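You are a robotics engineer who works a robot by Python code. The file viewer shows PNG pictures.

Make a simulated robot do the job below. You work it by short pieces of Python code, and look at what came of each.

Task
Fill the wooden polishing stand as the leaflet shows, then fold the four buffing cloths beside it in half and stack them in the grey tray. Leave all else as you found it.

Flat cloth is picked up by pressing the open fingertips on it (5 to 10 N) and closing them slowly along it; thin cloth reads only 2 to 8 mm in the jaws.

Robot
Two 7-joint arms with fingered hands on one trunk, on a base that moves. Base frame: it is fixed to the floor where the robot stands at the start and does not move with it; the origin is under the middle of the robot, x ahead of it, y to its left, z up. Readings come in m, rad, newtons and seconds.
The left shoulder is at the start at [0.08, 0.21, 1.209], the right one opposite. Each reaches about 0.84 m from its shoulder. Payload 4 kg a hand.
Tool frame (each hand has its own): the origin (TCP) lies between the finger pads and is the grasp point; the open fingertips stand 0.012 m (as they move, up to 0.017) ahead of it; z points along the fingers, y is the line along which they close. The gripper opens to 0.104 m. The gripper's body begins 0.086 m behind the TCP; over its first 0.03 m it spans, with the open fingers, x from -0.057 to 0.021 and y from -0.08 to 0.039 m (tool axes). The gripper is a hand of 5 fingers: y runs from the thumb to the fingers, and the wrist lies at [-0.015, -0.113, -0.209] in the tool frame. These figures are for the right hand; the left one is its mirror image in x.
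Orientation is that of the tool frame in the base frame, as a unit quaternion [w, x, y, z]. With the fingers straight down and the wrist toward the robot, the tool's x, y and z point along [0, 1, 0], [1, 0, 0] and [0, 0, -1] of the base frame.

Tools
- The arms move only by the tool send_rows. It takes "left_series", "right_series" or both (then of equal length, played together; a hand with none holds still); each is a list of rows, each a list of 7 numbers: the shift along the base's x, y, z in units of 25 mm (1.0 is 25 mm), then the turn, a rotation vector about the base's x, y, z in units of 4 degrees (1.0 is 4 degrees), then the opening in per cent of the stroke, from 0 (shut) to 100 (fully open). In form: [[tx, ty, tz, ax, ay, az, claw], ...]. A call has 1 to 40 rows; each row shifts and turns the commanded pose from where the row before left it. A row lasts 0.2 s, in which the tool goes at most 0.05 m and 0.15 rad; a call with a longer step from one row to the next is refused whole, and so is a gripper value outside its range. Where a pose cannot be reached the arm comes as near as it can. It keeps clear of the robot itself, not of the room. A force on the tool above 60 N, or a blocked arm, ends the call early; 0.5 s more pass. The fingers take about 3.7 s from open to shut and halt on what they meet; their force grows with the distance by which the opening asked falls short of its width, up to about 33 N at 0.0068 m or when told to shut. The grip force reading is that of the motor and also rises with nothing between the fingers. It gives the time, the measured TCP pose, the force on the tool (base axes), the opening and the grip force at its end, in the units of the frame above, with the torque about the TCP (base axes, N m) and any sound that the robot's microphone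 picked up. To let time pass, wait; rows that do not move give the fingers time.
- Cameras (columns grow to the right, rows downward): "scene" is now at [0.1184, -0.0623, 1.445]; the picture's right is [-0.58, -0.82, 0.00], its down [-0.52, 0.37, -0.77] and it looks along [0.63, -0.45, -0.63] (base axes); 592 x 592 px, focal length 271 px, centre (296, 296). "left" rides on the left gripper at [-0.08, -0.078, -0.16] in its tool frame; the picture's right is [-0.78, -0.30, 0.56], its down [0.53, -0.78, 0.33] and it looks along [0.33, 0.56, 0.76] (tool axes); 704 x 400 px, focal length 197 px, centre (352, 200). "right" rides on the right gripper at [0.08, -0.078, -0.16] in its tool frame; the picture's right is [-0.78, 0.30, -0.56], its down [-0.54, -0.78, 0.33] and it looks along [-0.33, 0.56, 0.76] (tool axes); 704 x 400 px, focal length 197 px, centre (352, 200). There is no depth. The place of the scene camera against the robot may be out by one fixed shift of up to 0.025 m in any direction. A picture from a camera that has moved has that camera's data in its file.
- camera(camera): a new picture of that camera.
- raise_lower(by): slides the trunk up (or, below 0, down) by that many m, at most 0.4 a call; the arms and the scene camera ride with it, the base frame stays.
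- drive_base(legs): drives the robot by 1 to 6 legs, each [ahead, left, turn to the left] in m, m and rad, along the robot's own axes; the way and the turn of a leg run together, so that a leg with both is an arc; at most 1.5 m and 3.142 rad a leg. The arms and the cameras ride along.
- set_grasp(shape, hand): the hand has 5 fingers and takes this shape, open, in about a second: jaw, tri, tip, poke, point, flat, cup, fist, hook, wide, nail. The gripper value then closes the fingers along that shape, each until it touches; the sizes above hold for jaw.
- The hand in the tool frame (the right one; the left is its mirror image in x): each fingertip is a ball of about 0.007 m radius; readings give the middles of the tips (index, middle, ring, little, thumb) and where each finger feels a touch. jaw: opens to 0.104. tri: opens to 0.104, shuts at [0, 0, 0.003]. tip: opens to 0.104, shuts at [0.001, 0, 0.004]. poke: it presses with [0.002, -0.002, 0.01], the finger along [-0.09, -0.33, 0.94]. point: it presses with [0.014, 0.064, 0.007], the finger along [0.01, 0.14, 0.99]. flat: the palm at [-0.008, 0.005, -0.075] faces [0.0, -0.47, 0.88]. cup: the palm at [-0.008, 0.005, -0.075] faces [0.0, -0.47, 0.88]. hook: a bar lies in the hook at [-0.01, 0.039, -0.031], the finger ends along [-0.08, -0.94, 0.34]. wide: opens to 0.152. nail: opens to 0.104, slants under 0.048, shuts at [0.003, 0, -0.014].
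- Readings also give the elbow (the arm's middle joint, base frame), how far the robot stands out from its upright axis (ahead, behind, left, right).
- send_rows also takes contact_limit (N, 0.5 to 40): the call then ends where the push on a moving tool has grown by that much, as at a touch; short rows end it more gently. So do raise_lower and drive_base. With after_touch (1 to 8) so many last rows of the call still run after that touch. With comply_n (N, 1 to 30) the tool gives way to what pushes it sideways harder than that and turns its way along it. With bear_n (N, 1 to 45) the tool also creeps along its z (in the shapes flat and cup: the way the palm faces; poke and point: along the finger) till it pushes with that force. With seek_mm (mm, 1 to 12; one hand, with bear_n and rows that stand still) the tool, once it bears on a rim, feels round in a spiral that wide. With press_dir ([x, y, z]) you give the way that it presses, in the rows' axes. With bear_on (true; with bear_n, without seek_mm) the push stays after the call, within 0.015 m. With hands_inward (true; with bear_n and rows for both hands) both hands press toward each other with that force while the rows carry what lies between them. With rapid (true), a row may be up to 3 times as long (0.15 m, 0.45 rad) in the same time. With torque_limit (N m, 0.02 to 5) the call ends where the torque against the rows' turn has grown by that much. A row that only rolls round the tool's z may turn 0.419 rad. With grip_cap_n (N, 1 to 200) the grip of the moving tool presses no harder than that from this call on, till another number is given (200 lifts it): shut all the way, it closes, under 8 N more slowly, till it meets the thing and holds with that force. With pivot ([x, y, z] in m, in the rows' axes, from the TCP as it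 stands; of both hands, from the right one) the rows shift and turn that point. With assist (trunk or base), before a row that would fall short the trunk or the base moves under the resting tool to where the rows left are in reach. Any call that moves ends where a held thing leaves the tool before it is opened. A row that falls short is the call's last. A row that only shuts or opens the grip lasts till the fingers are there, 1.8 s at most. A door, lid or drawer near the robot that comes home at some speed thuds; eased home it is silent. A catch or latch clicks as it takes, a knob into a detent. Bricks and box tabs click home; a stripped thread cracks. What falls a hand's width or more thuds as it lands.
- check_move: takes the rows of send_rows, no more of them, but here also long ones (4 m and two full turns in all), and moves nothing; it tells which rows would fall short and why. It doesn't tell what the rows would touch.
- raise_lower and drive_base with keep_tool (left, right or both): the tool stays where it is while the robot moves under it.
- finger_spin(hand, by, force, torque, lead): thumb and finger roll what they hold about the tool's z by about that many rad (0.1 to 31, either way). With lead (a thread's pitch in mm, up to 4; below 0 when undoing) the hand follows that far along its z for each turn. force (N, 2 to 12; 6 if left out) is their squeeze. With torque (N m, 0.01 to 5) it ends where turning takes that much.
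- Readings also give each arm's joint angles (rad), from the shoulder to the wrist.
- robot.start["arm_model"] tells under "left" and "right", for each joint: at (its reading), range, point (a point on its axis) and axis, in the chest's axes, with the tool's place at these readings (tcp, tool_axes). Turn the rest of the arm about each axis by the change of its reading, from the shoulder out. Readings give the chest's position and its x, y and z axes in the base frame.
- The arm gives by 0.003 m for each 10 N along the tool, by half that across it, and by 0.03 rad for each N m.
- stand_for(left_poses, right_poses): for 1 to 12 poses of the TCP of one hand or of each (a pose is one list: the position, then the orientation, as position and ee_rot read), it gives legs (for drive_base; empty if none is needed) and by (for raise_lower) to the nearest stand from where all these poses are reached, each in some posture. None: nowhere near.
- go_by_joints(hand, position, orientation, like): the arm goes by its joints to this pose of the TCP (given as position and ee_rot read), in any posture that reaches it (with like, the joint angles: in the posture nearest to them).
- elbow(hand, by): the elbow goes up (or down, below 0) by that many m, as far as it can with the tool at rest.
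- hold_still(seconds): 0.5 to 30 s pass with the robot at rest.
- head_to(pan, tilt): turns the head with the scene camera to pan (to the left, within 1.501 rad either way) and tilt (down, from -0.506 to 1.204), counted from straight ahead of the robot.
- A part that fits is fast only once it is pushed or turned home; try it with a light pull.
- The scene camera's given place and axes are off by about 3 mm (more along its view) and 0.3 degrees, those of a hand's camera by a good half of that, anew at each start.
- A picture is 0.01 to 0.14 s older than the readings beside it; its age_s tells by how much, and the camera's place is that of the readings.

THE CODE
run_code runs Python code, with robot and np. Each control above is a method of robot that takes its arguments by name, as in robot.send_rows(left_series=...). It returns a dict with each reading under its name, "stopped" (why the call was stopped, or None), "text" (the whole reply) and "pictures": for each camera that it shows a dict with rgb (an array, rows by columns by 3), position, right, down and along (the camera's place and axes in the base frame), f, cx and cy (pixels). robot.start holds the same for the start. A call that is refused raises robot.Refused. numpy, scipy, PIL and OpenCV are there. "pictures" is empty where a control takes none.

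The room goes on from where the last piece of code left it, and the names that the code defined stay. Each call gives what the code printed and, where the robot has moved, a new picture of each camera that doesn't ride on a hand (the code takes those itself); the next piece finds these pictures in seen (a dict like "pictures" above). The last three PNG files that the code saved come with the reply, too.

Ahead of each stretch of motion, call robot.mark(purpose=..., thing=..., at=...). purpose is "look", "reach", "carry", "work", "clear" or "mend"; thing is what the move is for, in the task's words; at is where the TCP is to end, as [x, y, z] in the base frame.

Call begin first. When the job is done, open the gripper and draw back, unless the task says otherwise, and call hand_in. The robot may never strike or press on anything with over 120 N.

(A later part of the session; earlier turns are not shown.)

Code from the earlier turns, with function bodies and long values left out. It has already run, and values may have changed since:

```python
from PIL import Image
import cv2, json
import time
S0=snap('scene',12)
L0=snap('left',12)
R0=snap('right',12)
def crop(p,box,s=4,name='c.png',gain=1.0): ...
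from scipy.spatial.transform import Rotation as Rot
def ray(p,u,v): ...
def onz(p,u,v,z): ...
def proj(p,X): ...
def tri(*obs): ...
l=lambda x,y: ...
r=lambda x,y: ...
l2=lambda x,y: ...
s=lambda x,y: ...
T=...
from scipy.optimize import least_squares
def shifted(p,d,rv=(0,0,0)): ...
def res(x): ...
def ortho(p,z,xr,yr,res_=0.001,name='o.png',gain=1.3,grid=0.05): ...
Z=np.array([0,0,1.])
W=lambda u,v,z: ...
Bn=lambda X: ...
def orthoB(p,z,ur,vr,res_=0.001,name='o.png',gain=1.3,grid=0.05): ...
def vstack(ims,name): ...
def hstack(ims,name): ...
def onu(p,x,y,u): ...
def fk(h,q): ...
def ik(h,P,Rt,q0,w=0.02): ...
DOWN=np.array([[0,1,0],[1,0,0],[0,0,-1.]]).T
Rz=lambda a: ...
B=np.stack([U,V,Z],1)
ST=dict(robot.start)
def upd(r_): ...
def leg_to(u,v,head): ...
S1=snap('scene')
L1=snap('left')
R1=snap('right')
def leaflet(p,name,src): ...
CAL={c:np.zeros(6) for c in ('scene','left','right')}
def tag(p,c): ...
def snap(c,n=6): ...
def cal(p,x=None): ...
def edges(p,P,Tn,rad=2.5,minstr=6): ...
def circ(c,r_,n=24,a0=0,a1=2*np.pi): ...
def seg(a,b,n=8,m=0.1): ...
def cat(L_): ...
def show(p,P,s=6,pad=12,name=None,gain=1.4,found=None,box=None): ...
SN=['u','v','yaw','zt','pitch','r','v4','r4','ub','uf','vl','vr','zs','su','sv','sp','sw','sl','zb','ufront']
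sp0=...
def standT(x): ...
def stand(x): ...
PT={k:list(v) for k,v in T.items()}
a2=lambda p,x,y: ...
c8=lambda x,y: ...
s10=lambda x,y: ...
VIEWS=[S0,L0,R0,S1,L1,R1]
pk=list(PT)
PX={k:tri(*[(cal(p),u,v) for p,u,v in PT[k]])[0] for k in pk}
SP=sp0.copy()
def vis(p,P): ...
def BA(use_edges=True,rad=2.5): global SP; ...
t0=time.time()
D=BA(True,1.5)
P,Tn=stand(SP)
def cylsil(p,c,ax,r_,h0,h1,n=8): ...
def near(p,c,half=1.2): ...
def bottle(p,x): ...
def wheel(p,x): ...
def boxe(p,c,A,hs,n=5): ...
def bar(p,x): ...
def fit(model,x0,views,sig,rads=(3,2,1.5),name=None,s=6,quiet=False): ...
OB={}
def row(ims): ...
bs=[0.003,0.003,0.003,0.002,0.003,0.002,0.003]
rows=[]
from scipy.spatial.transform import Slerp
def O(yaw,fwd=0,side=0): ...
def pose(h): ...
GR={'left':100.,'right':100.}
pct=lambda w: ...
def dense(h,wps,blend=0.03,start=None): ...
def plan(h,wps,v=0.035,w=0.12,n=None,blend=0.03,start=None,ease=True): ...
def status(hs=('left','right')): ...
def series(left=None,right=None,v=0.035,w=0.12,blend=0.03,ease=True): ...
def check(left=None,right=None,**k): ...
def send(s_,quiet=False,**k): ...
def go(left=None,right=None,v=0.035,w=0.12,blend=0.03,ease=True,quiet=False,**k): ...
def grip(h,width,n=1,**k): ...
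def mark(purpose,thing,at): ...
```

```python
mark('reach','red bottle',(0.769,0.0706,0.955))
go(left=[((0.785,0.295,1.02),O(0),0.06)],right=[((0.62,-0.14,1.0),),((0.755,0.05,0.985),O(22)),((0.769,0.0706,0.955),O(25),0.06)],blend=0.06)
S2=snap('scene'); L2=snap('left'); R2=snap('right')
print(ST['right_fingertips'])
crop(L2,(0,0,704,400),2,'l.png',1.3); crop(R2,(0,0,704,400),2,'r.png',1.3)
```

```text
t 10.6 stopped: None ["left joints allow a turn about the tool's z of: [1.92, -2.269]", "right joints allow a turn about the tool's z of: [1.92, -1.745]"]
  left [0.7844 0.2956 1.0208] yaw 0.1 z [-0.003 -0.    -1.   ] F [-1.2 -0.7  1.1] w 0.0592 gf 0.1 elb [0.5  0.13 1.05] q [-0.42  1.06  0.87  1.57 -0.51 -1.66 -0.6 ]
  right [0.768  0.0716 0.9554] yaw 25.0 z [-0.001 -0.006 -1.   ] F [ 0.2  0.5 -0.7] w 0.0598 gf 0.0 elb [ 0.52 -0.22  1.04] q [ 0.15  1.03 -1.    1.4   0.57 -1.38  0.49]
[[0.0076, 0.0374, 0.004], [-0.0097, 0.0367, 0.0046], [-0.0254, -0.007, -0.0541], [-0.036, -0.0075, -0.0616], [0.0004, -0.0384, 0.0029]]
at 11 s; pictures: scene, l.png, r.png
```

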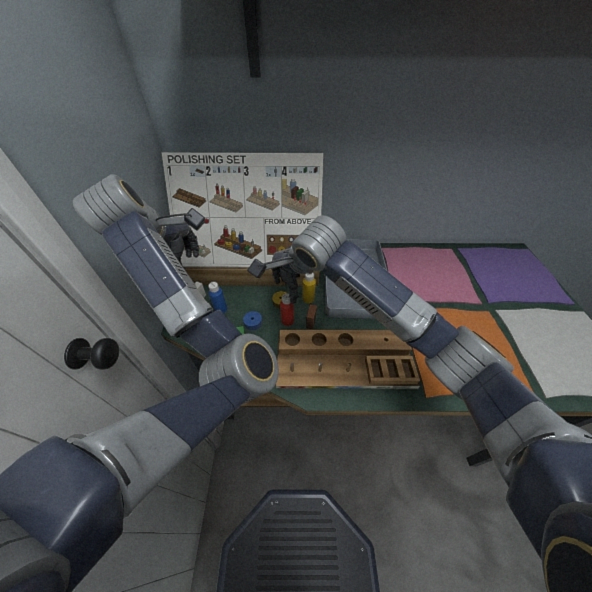

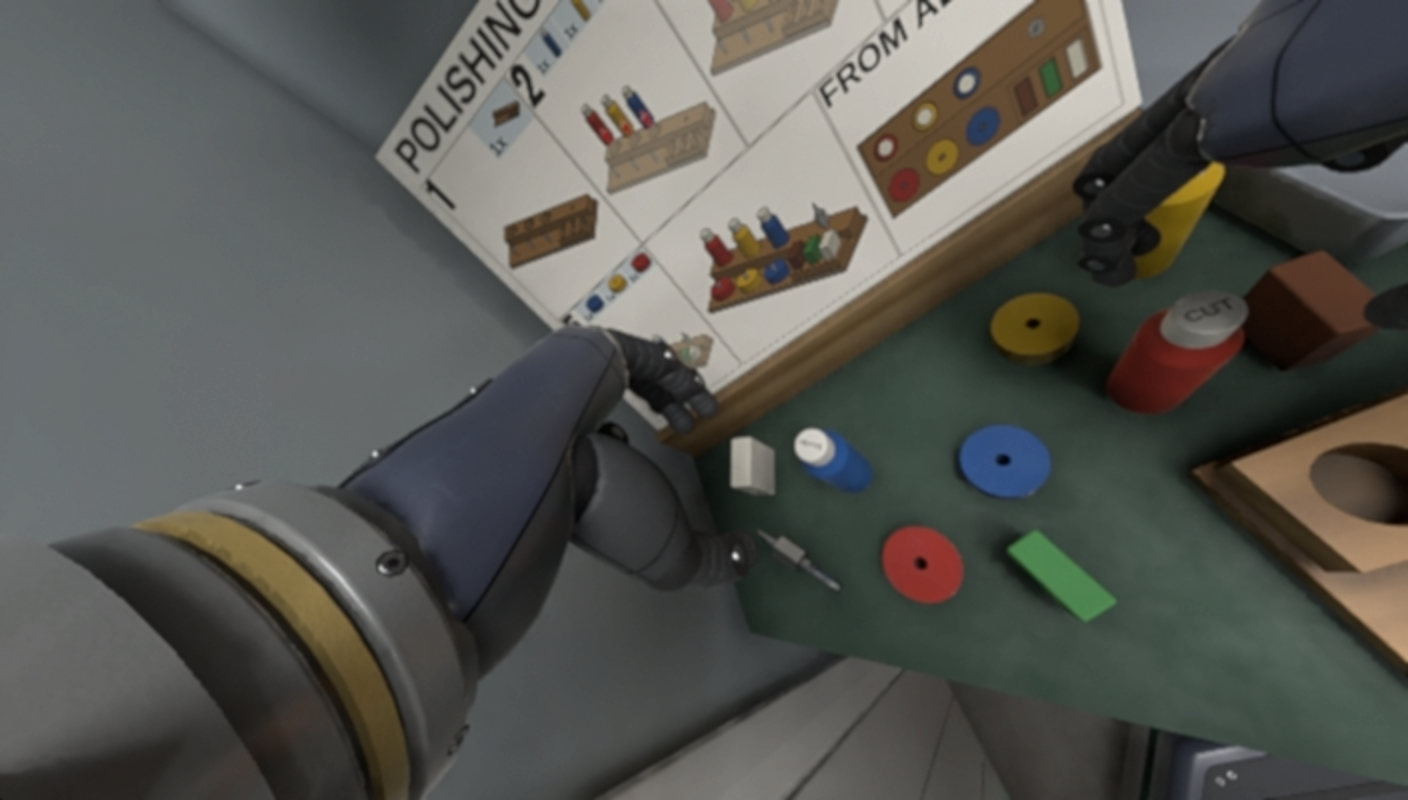

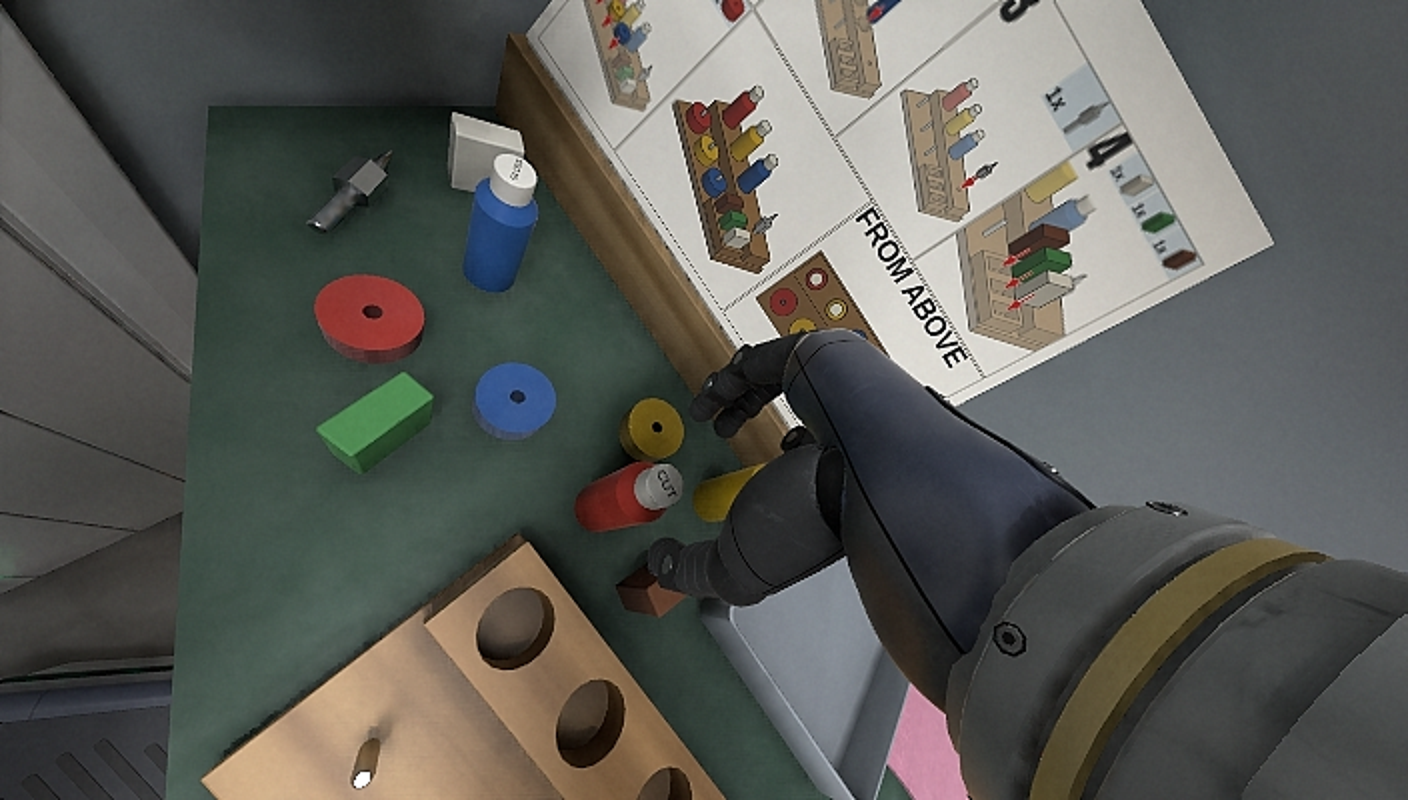

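```python
for k,o in {'hole1':[a2(R2,515,628)],'hole2':[a2(R2,590,723)],'cornerBL':[a2(R2,525,541)],'cornerFL':[a2(R2,201,779)],'peg1top':[a2(R2,362,779)],
 'redcap':[a2(R2,666,484),a2(L2,1211,311)],'bluewheel':[a2(R2,518,397),a2(L2,1003,460)],'redwheel':[a2(R2,372,312),a2(L2,921,564)],'bluecap':[a2(R2,515,170),a2(L2,812,445)],'yelwheel':[a2(R2,657,428),a2(L2,1033,324)]}.items(): PT[k]+=o
S2['mask']=[[(400,300),(500,300),(520,400),(430,370)],[(200,330),(279,330),(282,395),(200,400)]]
R2['mask']=[[(322,268),(362,262),(372,236),(342,208),(400,160),(704,200),(704,400),(470,400),(424,290),(372,303),(325,292)]]
L2['mask']=[[(0,260),(290,160),(362,200),(335,220),(378,275),(330,298),(240,330),(240,400),(0,400)]]
VIEWS+=[S2,R2,L2]
sp0=SP.copy(); sp0[18]=0.8362
BA(True,2.5); D=BA(True,1.5); print(CAL); print(D); print(dict(zip(SN,SP.round(4).tolist())))
for k in pk: print(k,Bn(PX[k]))
rows=[]
for k,vs in (('red',[L1,L2,R2,S2]),('yellow',[S1,L1,L0,R0]),('blue',[S1,L2,R2])):
    OB[k+'_bottle'],ims=fit(bottle,OB[k+'_bottle'],vs,bs,s=0); rows.append(row(ims))
vstack(rows,'a.png'); rows=[]
for k,vs in (('brown',[S1,L1,R1,L2]),('green',[S1,L2,R2]),('white',[S1,L2,R2])):
    OB[k+'_bar'],ims=fit(bar,OB[k+'_bar'],vs,[0.005,0.005,0.002,0.2,0.002,0.002,0.002],rads=(3,2,1.5),s=0); rows.append(row(ims))
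vstack(rows,'b.png'); rows=[]
for k,vs in (('red',[S1,L2,R2]),('blue',[R0,L1,L2,R2]),('yellow',[L1,L2,R2])):
    OB[k+'_wheel'],ims=fit(wheel,OB[k+'_wheel'],vs,[0.003,0.003,0.003,0.002,0.003,0.002],s=0); rows.append(row(ims))
vstack([show(cal(R2),stand(SP)[0],4,box=(90,250,400,400)),show(cal(R2),stand(SP)[0],12,box=(140,60,220,125))],'c.png')
```

```text
rms 0.625725882247188 med 0.21905840554354994
rms 0.3710473931375938 med 0.21113580595311765
{'scene': array([-0.0056,  0.0035,  0.0093,  0.0035, -0.0033, -0.0011]), 'left': array([ 0.    ,  0.0003, -0.002 , -0.0007, -0.0002,  0.0008]), 'right': array([-0.    , -0.0004,  0.0042, -0.0024,  0.0018, -0.0017])}
[[ 0.0002 -0.0001  0.0001 -0.0005 -0.0007  0.    ]
 [-0.      0.0003  0.0001  0.0007 -0.0002 -0.0003]
 [-0.0001  0.     -0.0002 -0.0004  0.0002  0.0001]
 [-0.0001  0.0001 -0.      0.0001  0.0002  0.0001]
 [-0.0001 -0.0002  0.0001 -0.0002  0.0002  0.0003]
 [ 0.0002 -0.     -0.0002  0.      0.0002 -0.0001]
 [-0.0001  0.0001 -0.      0.0002  0.0003  0.0001]
 [ 0.0001 -0.0001  0.0002  0.     -0.0002 -0.0001]
 [-0.0001 -0.     -0.0001 -0.0001  0.0002  0.    ]]
{'u': 0.6842, 'v': 0.0555, 'yaw': -0.0023, 'zt': 0.8616, 'pitch': 0.066, 'r': 0.0187, 'v4': -0.2322, 'r4': 0.0052, 'ub': 0.0283, 'uf': -0.0279, 'vl': 0.0321, 'vr': -0.2857, 'zs': 0.8555, 'su': -0.0731, 'sv': -0.1962, 'sp': 0.0361, 'sw': 0.011, 'sl': 0.0234, 'zb': 0.8402, 'ufront': -0.105}
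redcap [0.7696 0.0701 0.9239]
yelcap [0.8499 0.0096 0.9238]
bluewheel [0.764  0.1661 0.8403]
hole1 [0.6832 0.0555 0.8624]
hole2 [ 0.6834 -0.0102  0.8625]
hole3 [ 0.683  -0.0765  0.8625]
hole4 [ 0.6838 -0.1764  0.8624]
cornerBL [0.7114 0.0875 0.8623]
cornerFL [0.5767 0.0921 0.8351]
peg1base [0.6152 0.0566 0.8352]
peg1top [0.6142 0.0555 0.8687]
peg2base [ 0.6152 -0.0097  0.8353]
peg3base [ 0.6151 -0.0763  0.8352]
browntop [0.7633 0.0053 0.8715]
redwheel [0.7249 0.2507 0.8403]
bluecap [0.8098 0.2638 0.9239]
yelwheel [0.8394 0.0915 0.8402]
[0.7697 0.0708 0.8243 0.0181 0.075  0.0116 0.9231] med 0.2
[0.8503 0.01   0.8237 0.0176 0.075  0.0118 0.9239] med 0.18
[0.8111 0.2645 0.8198 0.0175 0.075  0.0116 0.9222] med 0.14
[ 0.7649  0.0052  0.8209 -0.2215  0.0441  0.0195  0.0505] med 0.19
[0.6938 0.1856 0.82   0.2306 0.0436 0.0193 0.0503] med 0.25
[ 0.8519  0.3389  0.8199 -0.4389  0.0449  0.0207  0.0493] med 0.15
[0.7254 0.2509 0.8205 0.0253 0.8395 0.0039] med 0.23
[0.7639 0.1661 0.8207 0.0251 0.8405 0.0039] med 0.13
[0.84   0.0915 0.8215 0.0254 0.8399 0.0038] med 0.16
at 11 s; pictures: a.png, b.png, c.png
```

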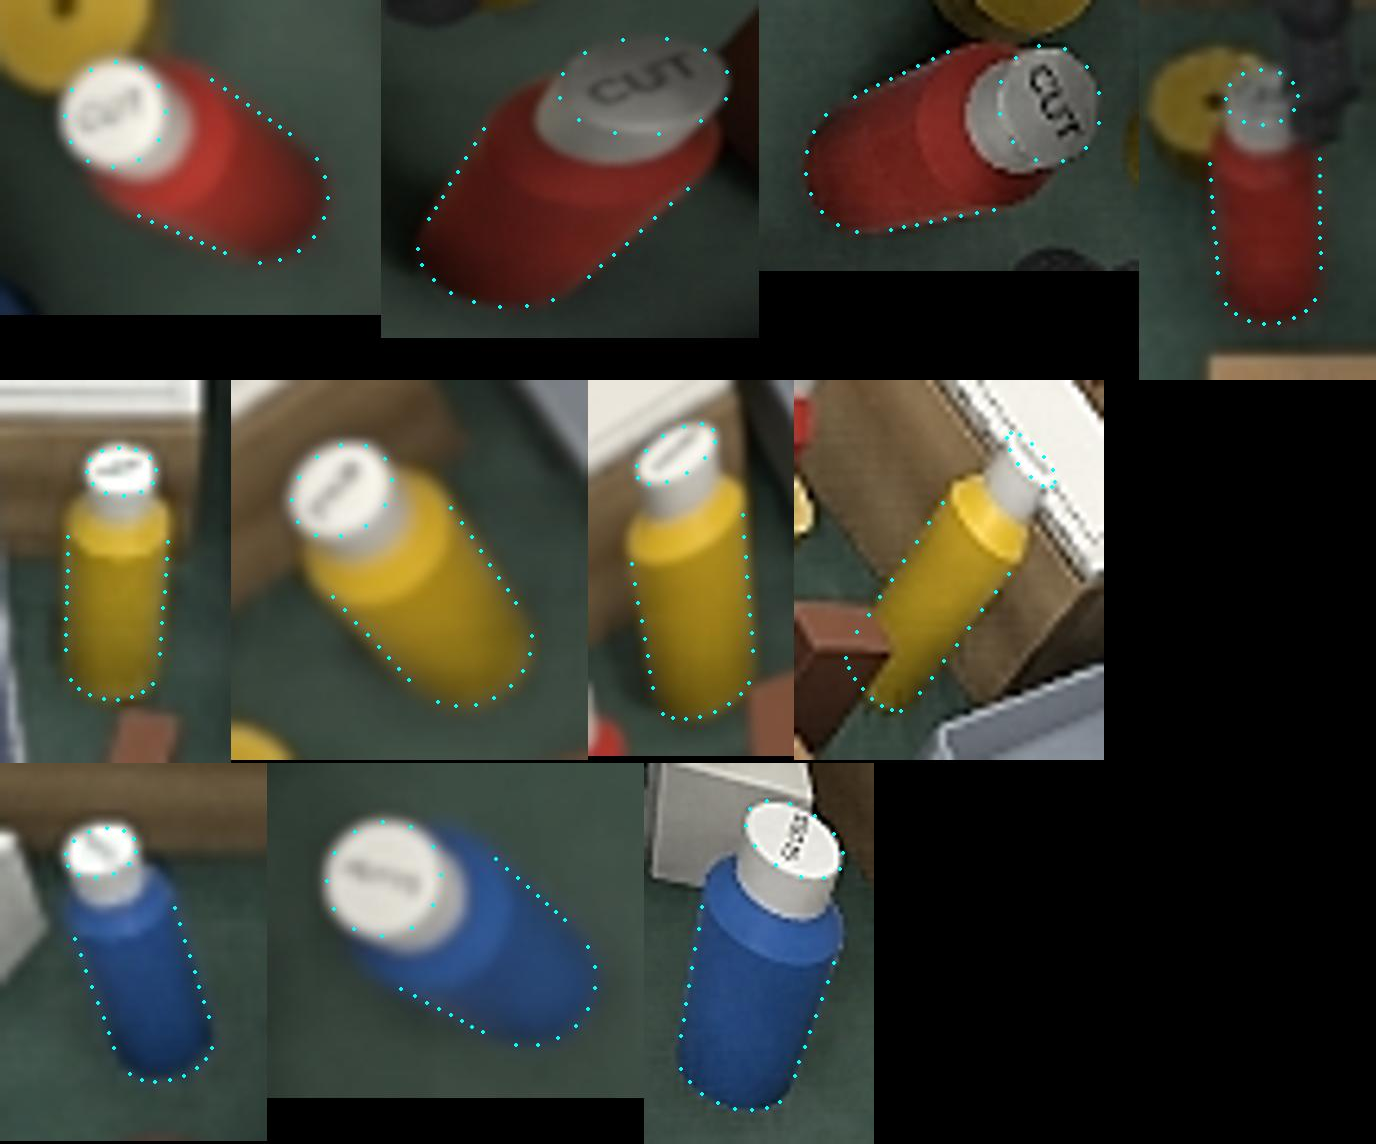

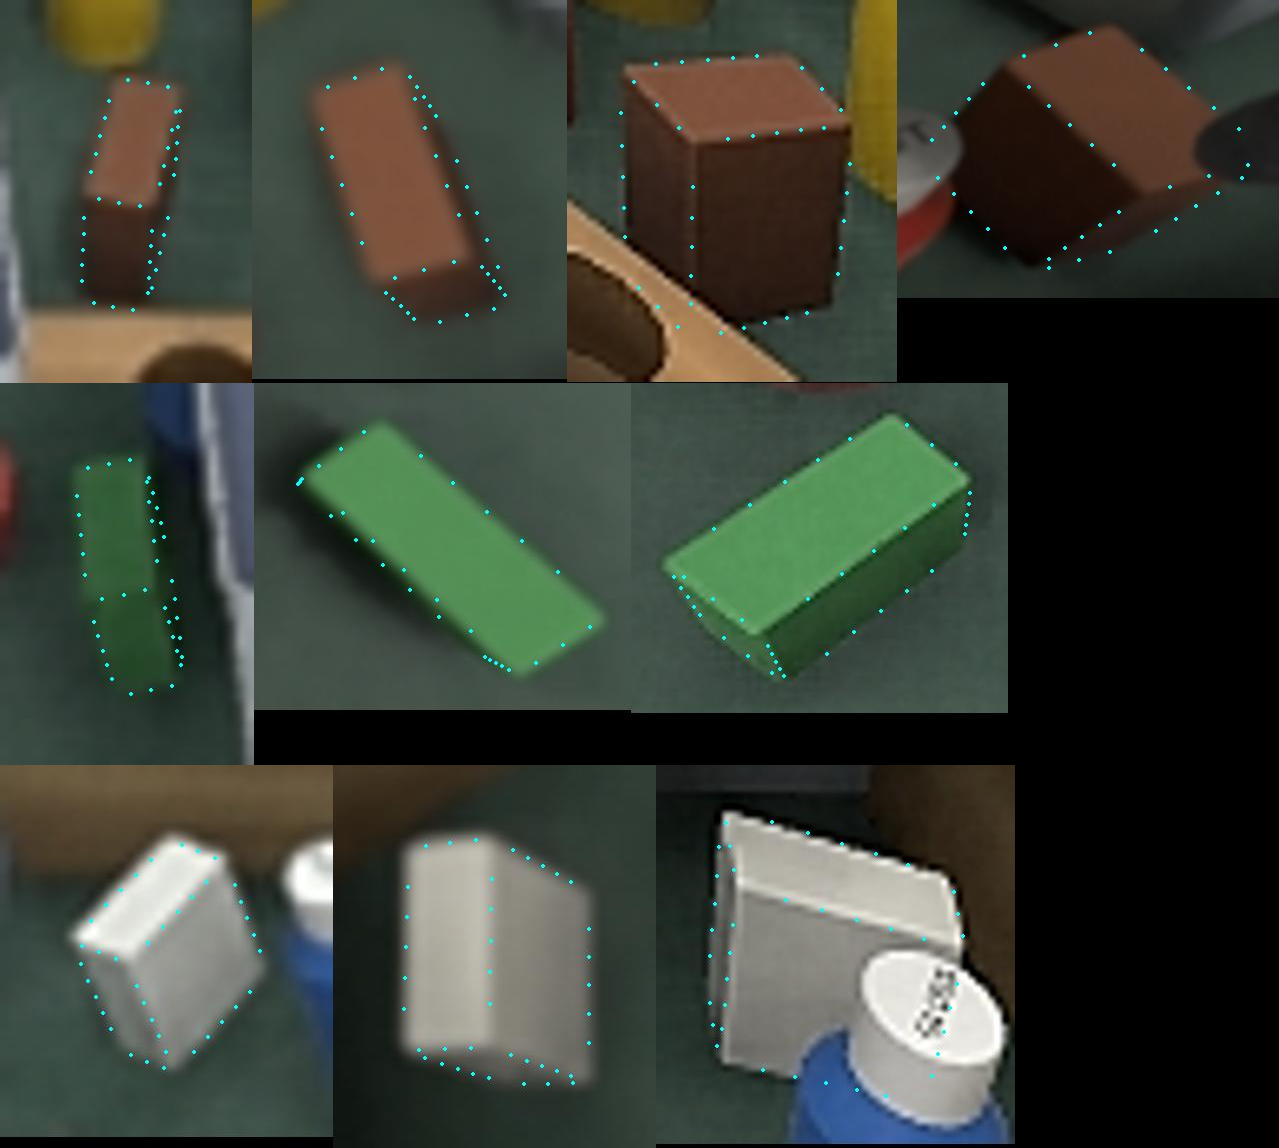

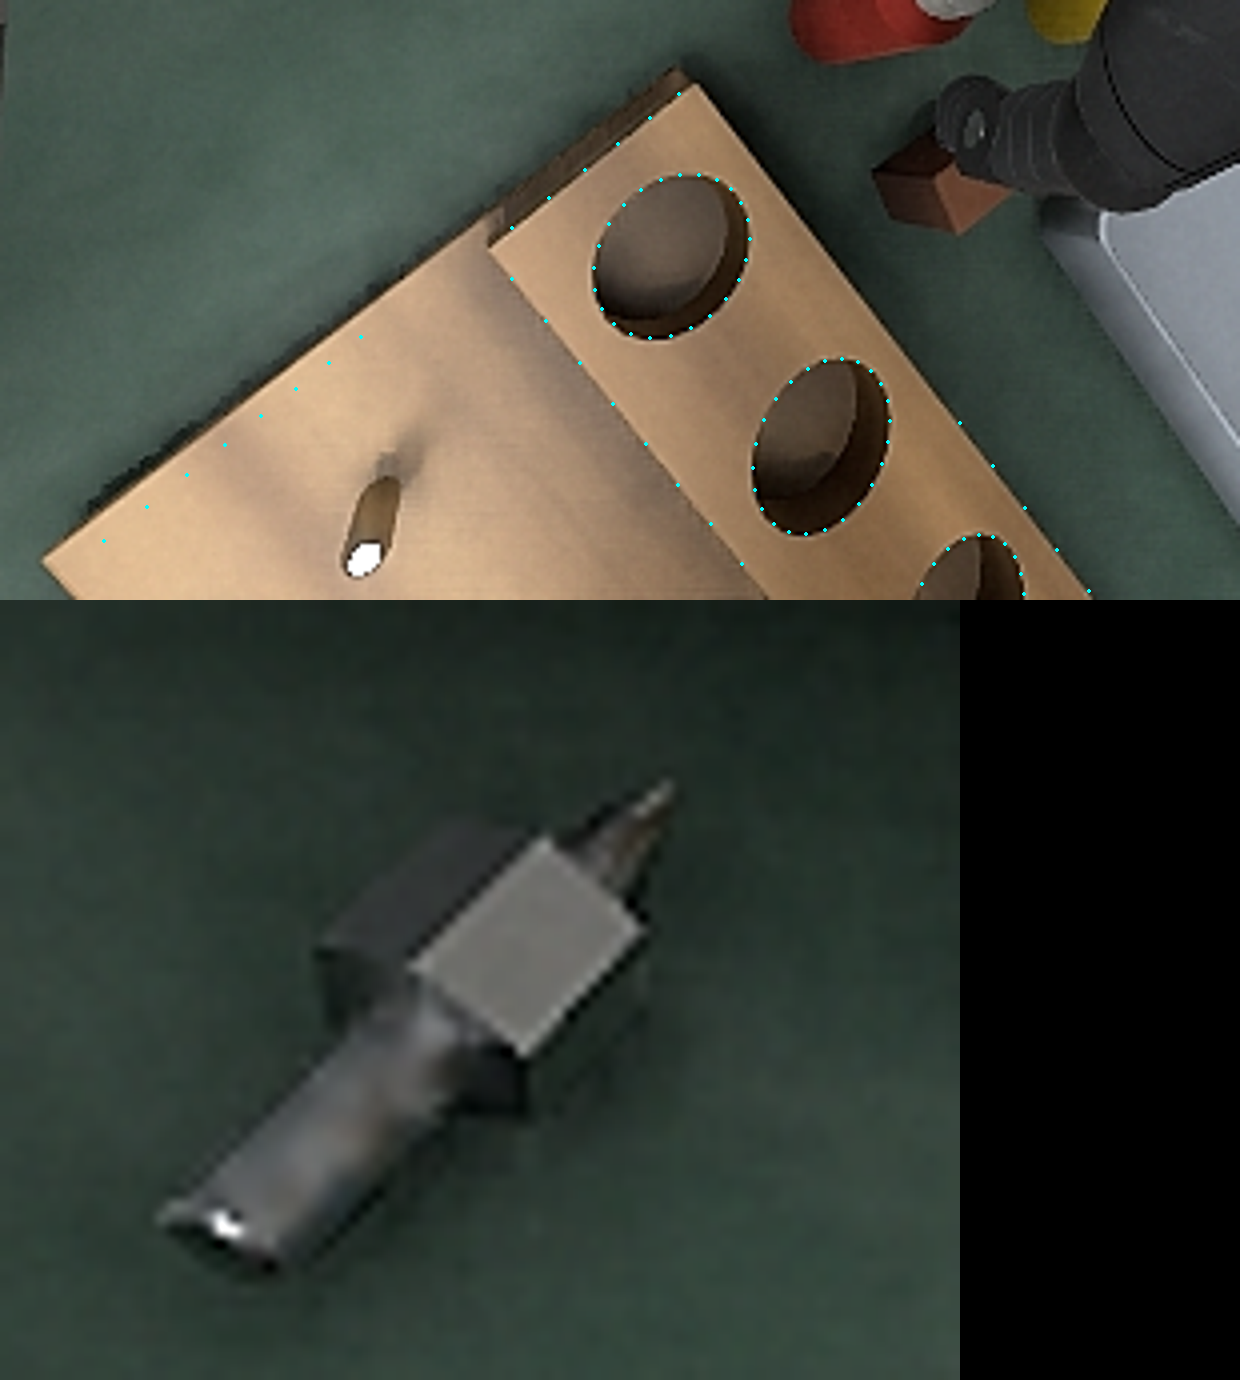

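```python
ZT=0.8205
mark('reach','red bottle',(0.7697,0.0704,0.888))
go(right=[((0.7697,0.0704,0.888),O(25),0.048)],v=0.025)
grip('right',0.0,grip_cap_n=14)
print(ST['right_fingertips'])
R3=snap('right'); L3=snap('left')
rows=[]
x,ims=fit(bottle,OB['red_bottle'],[R3,L3],bs,s=0); hstack(ims,'a.png')
crop(R3,(230,130,470,330),4,'r.png',1.4)
```

```text
t 11.8 stopped: None ["right joints allow a turn about the tool's z of: [1.92, -1.745]"]
  right [0.7701 0.0702 0.8882] yaw 25.0 z [-0.004  0.002 -1.   ] F [ 0.4 -0.7  0.8] w 0.0469 gf 0.1 elb [ 0.5  -0.23  1.02] q [ 0.18  0.91 -1.07  1.34  0.5  -1.22  0.48]
t 13.5 stopped: None ['left_mean force: [-1.47, -0.26, 1.1]', 'right_mean force: [0.33, -0.76, 0.89]', 'right_touch: [[0.0074, 0.018, 0.0037], [-0.0058, 0.0152, 0.004], -, -, [0.0014, -0.0172, 0.003]]', "right joints allow a turn about the tool's z of: [1.92, -1.745]"]
  right [0.7699 0.0705 0.8884] yaw 25.0 z [-0.001  0.003 -1.   ] F [ 0.7 -0.6  1. ] w 0.0286 gf 9.4 elb [ 0.5  -0.23  1.02] q [ 0.18  0.91 -1.07  1.34  0.5  -1.22  0.48]
[[0.0075, 0.0214, 0.0041], [-0.0075, 0.0191, 0.0038], [-0.0252, -0.0073, -0.061], [-0.035, -0.0064, -0.0665], [0.0003, -0.0235, 0.0032]]
[0.7695 0.0699 0.8232 0.0183 0.075  0.0108 0.9224] med 0.23
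at 14 s; pictures: scene, a.png, r.png
```

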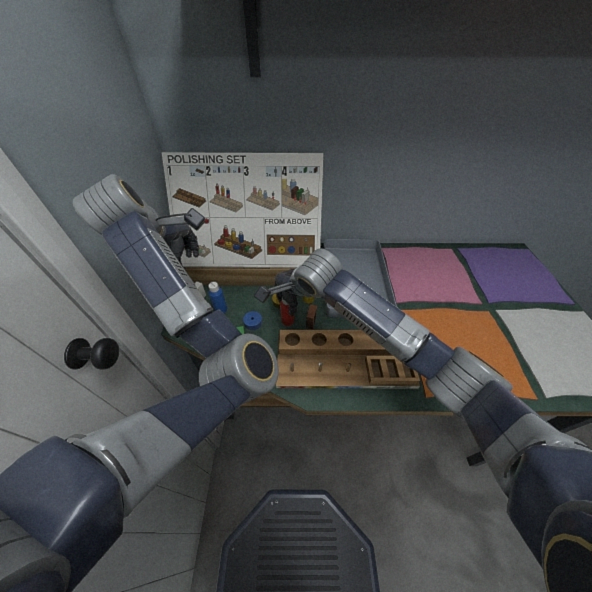

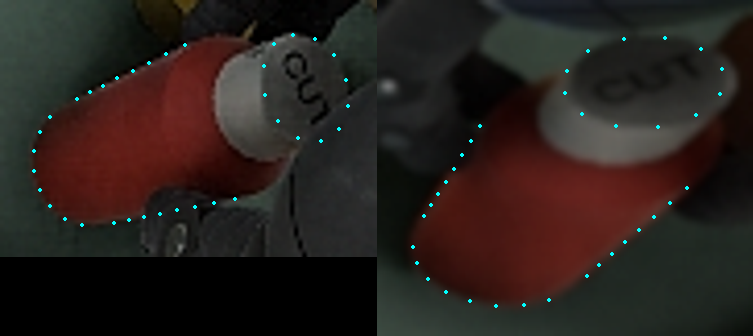

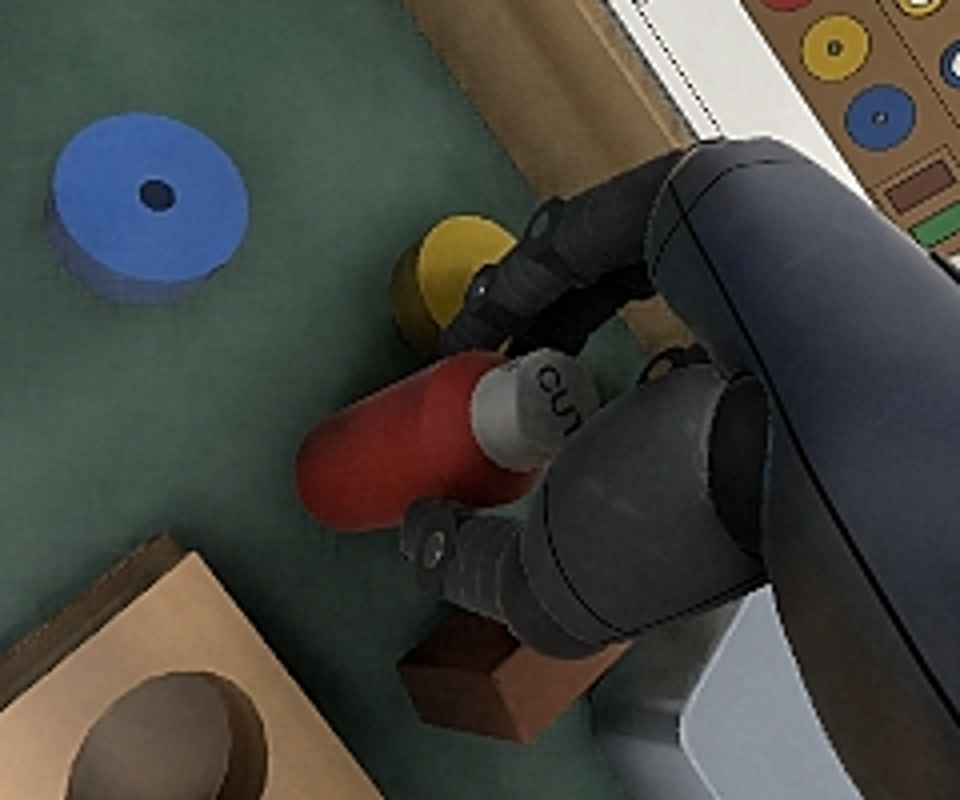

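```python
def standpt(du,dv,z):
    Rm,o=standT(SP); return Bn(Rm@np.array([du,dv,z])+o)
HOLE=[standpt(0,-i*0.066,0.862) for i in range(3)]; print(HOLE)
def held_bottle(p,x):
    u,v,zb,tu,tv,r_=x; c=W(u,v,zb); ax=B@np.array([tu,tv,1]); ax/=np.linalg.norm(ax)
    Rm=Rot.align_vectors([ax],[Z])[0].as_matrix()
    a=circ([0,0,0],r_,10,*near(p,c)); b=circ([0,0,0.1025],0.0114,14)
    return cat([cylsil(p,c,ax,r_,0.002,0.055),(a[0]@Rm.T+c,a[1]@Rm.T),(b[0]@Rm.T+c,b[1]@Rm.T)])
xb,ims=fit(held_bottle,[0.7695,0.07,ZT,0,0,0.0176],[R3,L3],[0.002,0.002,0.0005,0.02,0.02,0.001],s=0)
p0,_=pose('right'); off=p0-xb[:3]; print(off)
tg=HOLE[0]+off+[0,0,0.007]
wp=[(p0+[0,0,0.062],),(tg+[0,0,0.014],),(tg,)]
r_=check(right=wp)
if 'every row' in r_['text']:
    mark('carry','red bottle',tg); go(right=wp,v=0.025,blend=0.02)
    R4=snap('right'); L4=snap('left'); S4=snap('scene')
    p1,_=pose('right')
    xb,ims=fit(held_bottle,[*(p1-off),0,0,0.0176],[R4,S4],[0.002,0.002,0.0005,0.02,0.02,0.001],s=0); hstack(ims,'a.png')
    show(cal(R4),stand(SP)[0],4,box=(230,130,470,330),name='r.png'); crop(L4,(0,0,704,400),2,'l.png',1.3)
```

```text
[array([0.6842, 0.0555, 0.862 ]), array([ 0.684 , -0.0105,  0.862 ]), array([ 0.6839, -0.0765,  0.862 ])]
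[ 0.7705  0.0695  0.8209 -0.0269  0.0068  0.0183] med 0.18
[-0.0006  0.001   0.0675]
6 rows: every row is in reach
right fingertips at the last pose, as now bent (base frame): [[0.689, -0.139, 0.932], [0.69, -0.155, 0.932], [0.666, -0.175, 0.997], [0.667, -0.186, 1.003], [0.647, -0.153, 0.933]]
t 15.5 stopped: None ['right_touch: [[0.0069, 0.0166, 0.0036], [-0.0069, 0.0161, 0.0033], -, -, [0.0008, -0.0184, 0.0028]]', "right joints allow a turn about the tool's z of: [0.873, -3.316]"]
  right [0.6829 0.0564 0.9358] yaw 25.0 z [ 0.001  0.006 -1.   ] F [ 0.   0.9 -1.4] w 0.0286 gf 14.1 elb [ 0.48 -0.25  1.  ] q [ 0.3   0.84 -1.12  1.76  0.46 -1.49  0.6 ]
[ 0.6814  0.0558  0.8651  0.0279 -0.0002  0.018 ] med 0.23
at 16 s; pictures: scene, a.png, r.png, l.png
```

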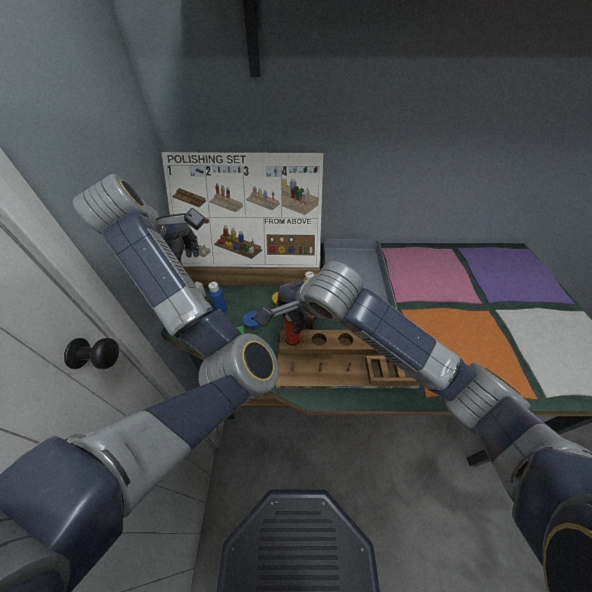

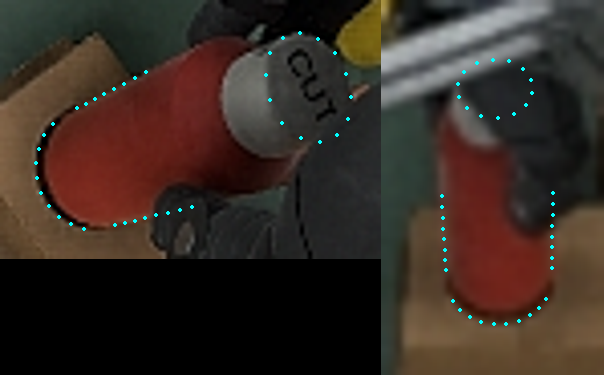

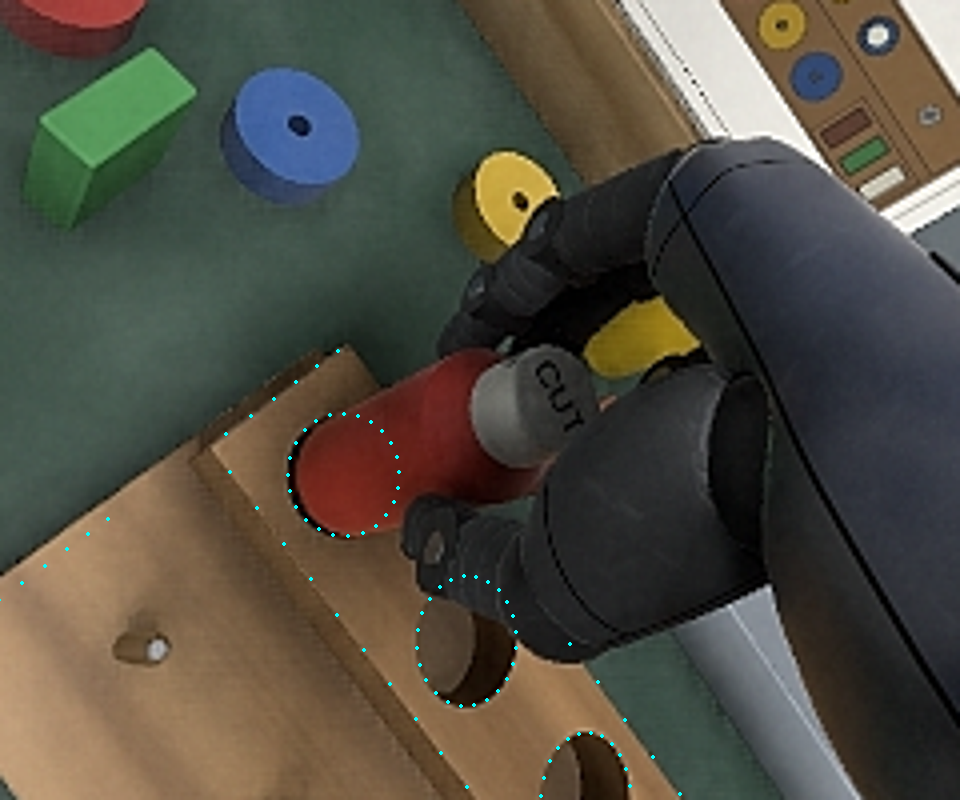

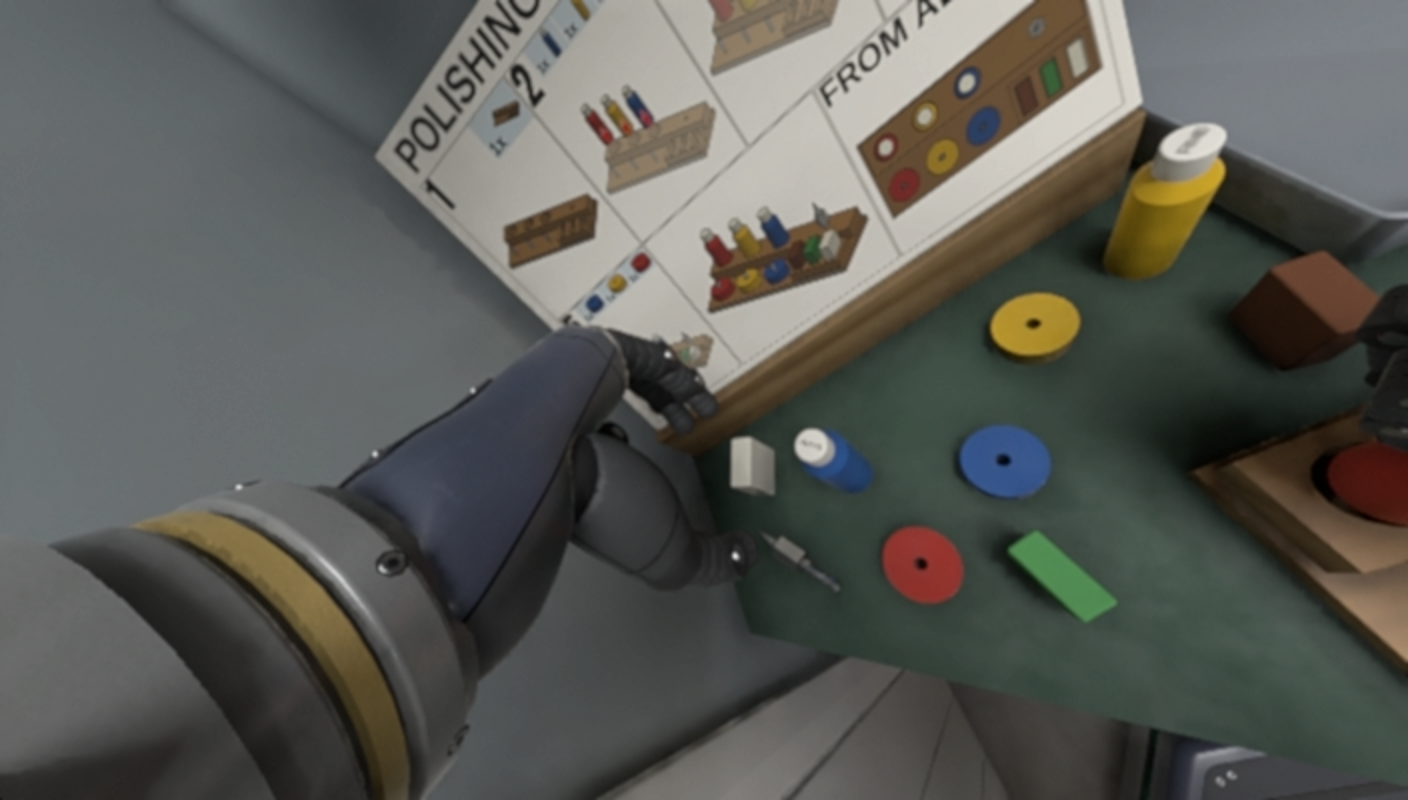

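```python
FE={'red':lambda R_,G,B_:R_-1.7*G,'yellow':lambda R_,G,B_:G-1.9*B_,'blue':lambda R_,G,B_:B_-1.3*R_,'green':lambda R_,G,B_:G-1.3*R_}
def feat(p,col):
    q=dict(p); a=p['rgb'].astype(float); f=np.clip(FE[col](a[...,0],a[...,1],a[...,2])*2,0,255); q['rgb']=np.stack([f,f,f],-1).astype(np.uint8); return q
def held_body(p,x):
    u,v,zb,tu,tv,r_=x; c=W(u,v,zb); ax=B@np.array([tu,tv,1]); ax/=np.linalg.norm(ax)
    Rm=Rot.align_vectors([ax],[Z])[0].as_matrix(); a=circ([0,0,0],r_,12,*near(p,c))
    return cat([cylsil(p,c,ax,r_,0.002,0.07,10),(a[0]@Rm.T+c,a[1]@Rm.T)])
xb,ims=fit(held_body,[*(p1-off),0,0,0.0172],[feat(p,'red') for p in (R4,S4,L4)],[0.002,0.002,0.0004,0.02,0.02,0.001],rads=(2,1.5),s=0); hstack(ims,'a.png'); print(HOLE[0]-xb[:3])
```

```text
[0.6843 0.0543 0.8647 0.021  0.0068 0.0168] med 0.22
[-0.0002  0.0013 -0.0027]
at 16 s; pictures: a.png
```

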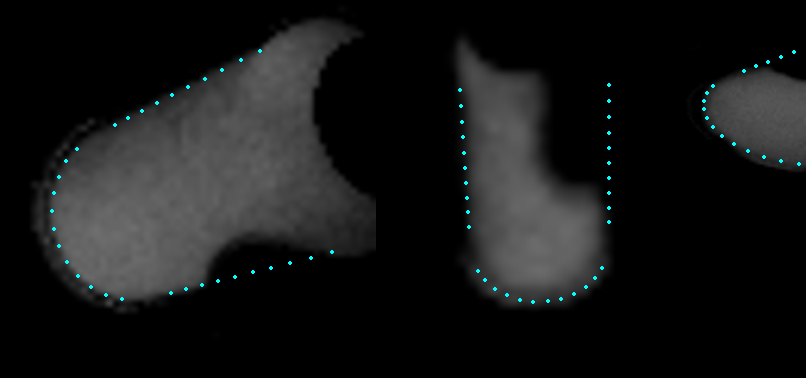

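```python
def fit(model,x0,views,sig,rads=(3,2,1.5),name=None,s=0,quiet=False):
    x0=np.array(x0,float); x=x0.copy(); Q=[cal(p) for p in views]; sig=np.array(sig,float)
    rob=lambda r_: np.sign(r_)*np.sqrt(np.log1p(r_**2))
    for rad in rads:
        obs=[]
        for q in Q:
            P,Tn=model(q,x); f_,n,ok=edges(q,P,Tn,rad); ok&=vis(q,P); obs.append((q,f_,n,ok))
        def f(x):
            o=[]
            for q,f_,n,ok in obs:
                P=model(q,x)[0]
                o.append(rob(((proj(q,P)-f_)*n).sum(1)/0.35)[ok] if len(P)==len(ok) else np.zeros(ok.sum()))
            return np.concatenate(o+[(x-x0)/sig])
        s_=least_squares(f,x,x_scale=sig); x=s_.x
    ims=[]
    for q,f_,n,ok in obs:
        P=model(q,x)[0]; uv=proj(q,P)
        try: ims.append(show(q,P,s=s or 420/(np.ptp(uv,axis=0).max()+16),pad=8,found=f_[ok]))
        except Exception as e: pass
    if not quiet: print(x,'med',round(np.median(np.abs(s_.fun))*0.35,2))
    if name: hstack(ims,name)
    return x,ims
sg=[0.002,0.002,0.0001,0.02,0.02,0.001]
for vs in ([R4,S4,L4],[R4],[R4,L4]):
    xb,ims=fit(held_body,[*(p1-off),0,0,0.0172],[feat(p,'red') for p in vs],sg,rads=(2,1.5)); print(HOLE[0]-xb[:3])
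hstack(ims,'a.png')
xb,ims=fit(held_body,[0.7697,0.0704,ZT,0,0,0.0172],[feat(p,'red') for p in [R2,L2,S2,L1]],sg,rads=(2,1.5)); hstack(ims,'b.png')
```

```text
[ 0.6838  0.0547  0.8682  0.0172 -0.0039  0.0172] med 0.3
[ 0.0004  0.0008 -0.0062]
[ 0.683   0.0548  0.8683 -0.0005  0.0119  0.0166] med 0.09
[ 0.0012  0.0007 -0.0063]
[ 0.6841  0.0548  0.8682  0.0058 -0.0039  0.0173] med 0.26
[ 0.      0.0007 -0.0062]
[ 0.7691  0.0702  0.8205 -0.0036 -0.0012  0.0156] med 0.27
at 16 s; pictures: a.png, b.png
```

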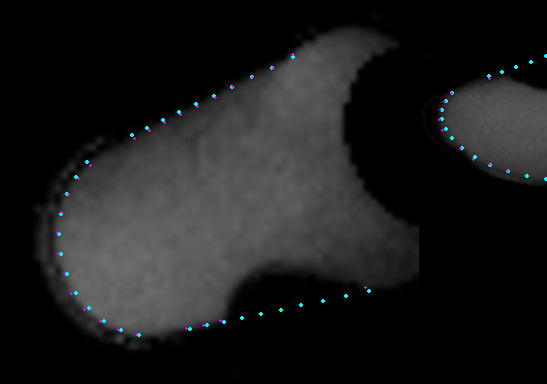

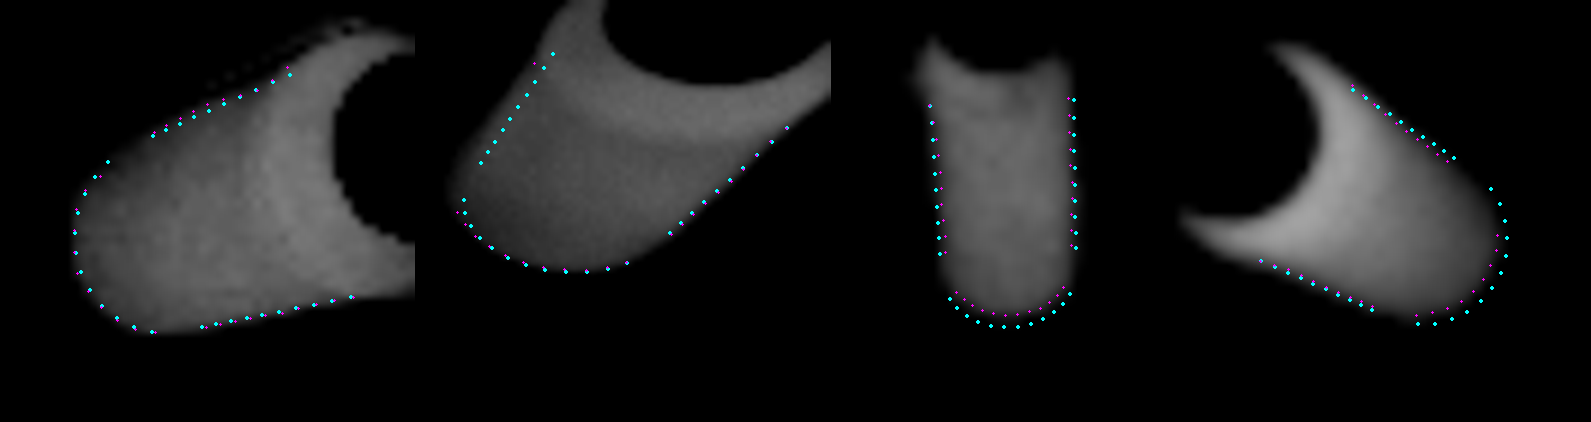

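```python
def feat(p,col):
    q=dict(p); a=p['rgb'].astype(float); f=np.clip(FE[col](a[...,0],a[...,1],a[...,2])+110,0,255); q['rgb']=np.stack([f,f,f],-1).astype(np.uint8); return q
d=np.array([0.0007,0.0006,0])
mark('carry','red bottle',p1+d+[0,0,-0.035])
go(right=[(p1+d+[0,0,-0.004],O(25)),(p1+d+[0,0,-0.036],)],v=0.006,blend=0.002,ease=False,contact_limit=6)
R5=snap('right'); crop(R5,(230,130,470,330),4,'r.png',1.4)
```

```text
t 17.8 stopped: stopped in row 7 (right hand): the force on the tool changed by as much as was asked; the commanded pose now lies on the row's line, as far along as the tool got ['right_touch: [[0.0068, 0.0169, 0.0034], [-0.0071, 0.0153, 0.0043], -, -, [0.0009, -0.0186, 0.0023]]', "right joints allow a turn about the tool's z of: [0.873, -3.316]", "stopped in row 7 (right hand): the force on the tool changed by as much as was asked; the commanded pose now lies on the row's line, as far along as the tool got"]
  right [0.685  0.0562 0.9041] yaw 25.0 z [-0.001 -0.002 -1.   ] F [-1.1  0.4 -2.4] w 0.0289 gf 13.9 elb [ 0.46 -0.25  0.99] q [ 0.32  0.77 -1.16  1.72  0.4  -1.42  0.58]
at 18 s; pictures: scene, r.png
```

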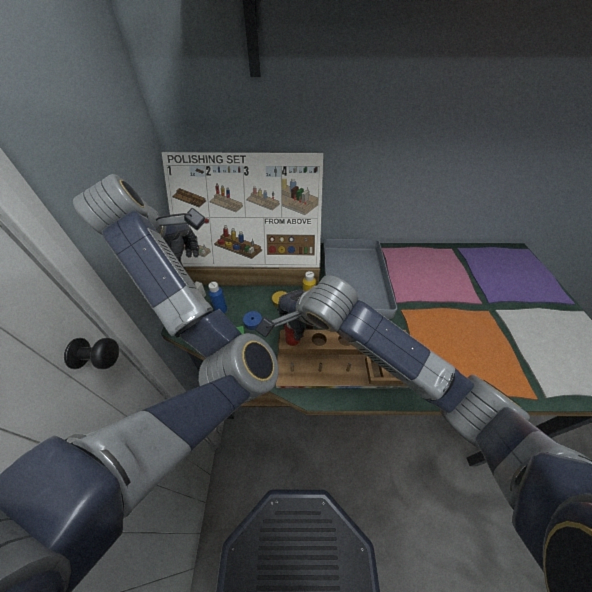

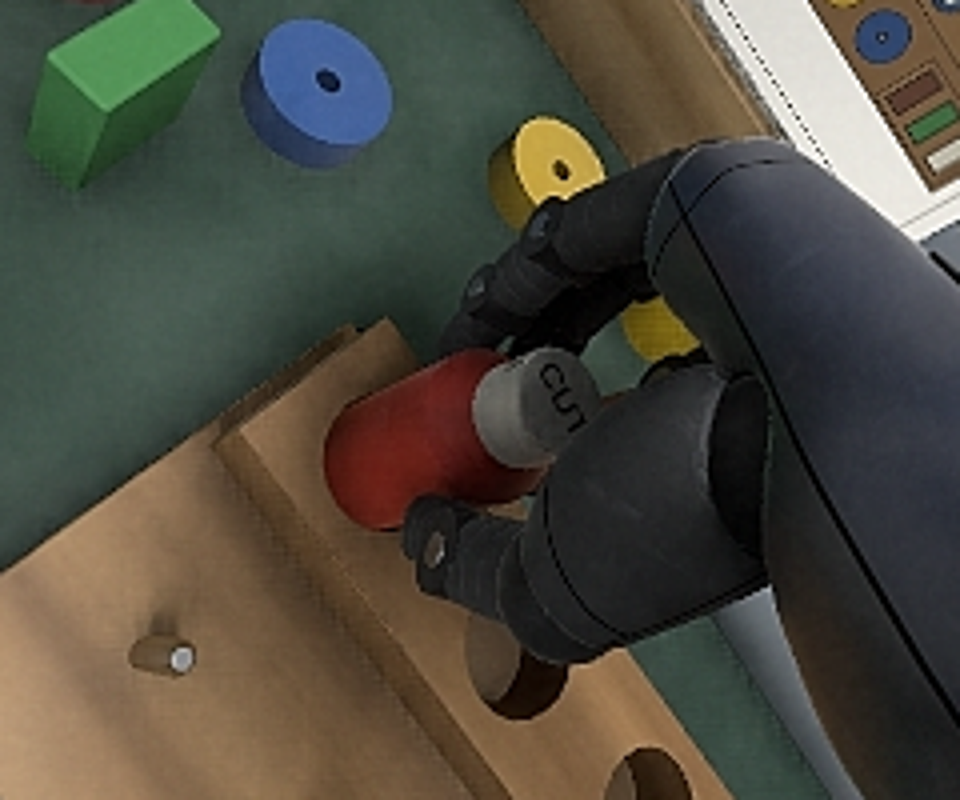

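```python
p1,_=pose('right'); yb=np.array([0.8502,0.0098,0.889])
mark('clear','red bottle',p1+[0,0,0.06]); grip('right',0.05,quiet=True)
mark('reach','yellow bottle',yb)
go(right=[(p1+[0,0,0.068],),(yb+[-0.004,0,0.075],O(15)),(yb+[0,0,0.04],),(yb,)],v=0.03,blend=0.025)
R5=snap('right'); L5=snap('left')
x,ims=fit(bottle,OB['yellow_bottle'],[R5,L5],bs,s=0); hstack(ims,'a.png')
crop(R5,(130,100,470,400),3,'r.png',1.4)
```

```text
t 22.2 stopped: None ["right joints allow a turn about the tool's z of: [1.396, -1.222]"]
  right [0.8504 0.0098 0.8887] yaw 15.4 z [-0.001  0.003 -1.   ] F [-1.3  0.8 -0.4] w 0.0496 gf 0.0 elb [ 0.52 -0.23  1.04] q [ 0.17  1.   -0.97  1.07  0.53 -1.13  0.43]
[0.8517 0.0093 0.8214 0.0185 0.075  0.0112 0.922 ] med 0.14
at 22 s; pictures: scene, a.png, r.png
```

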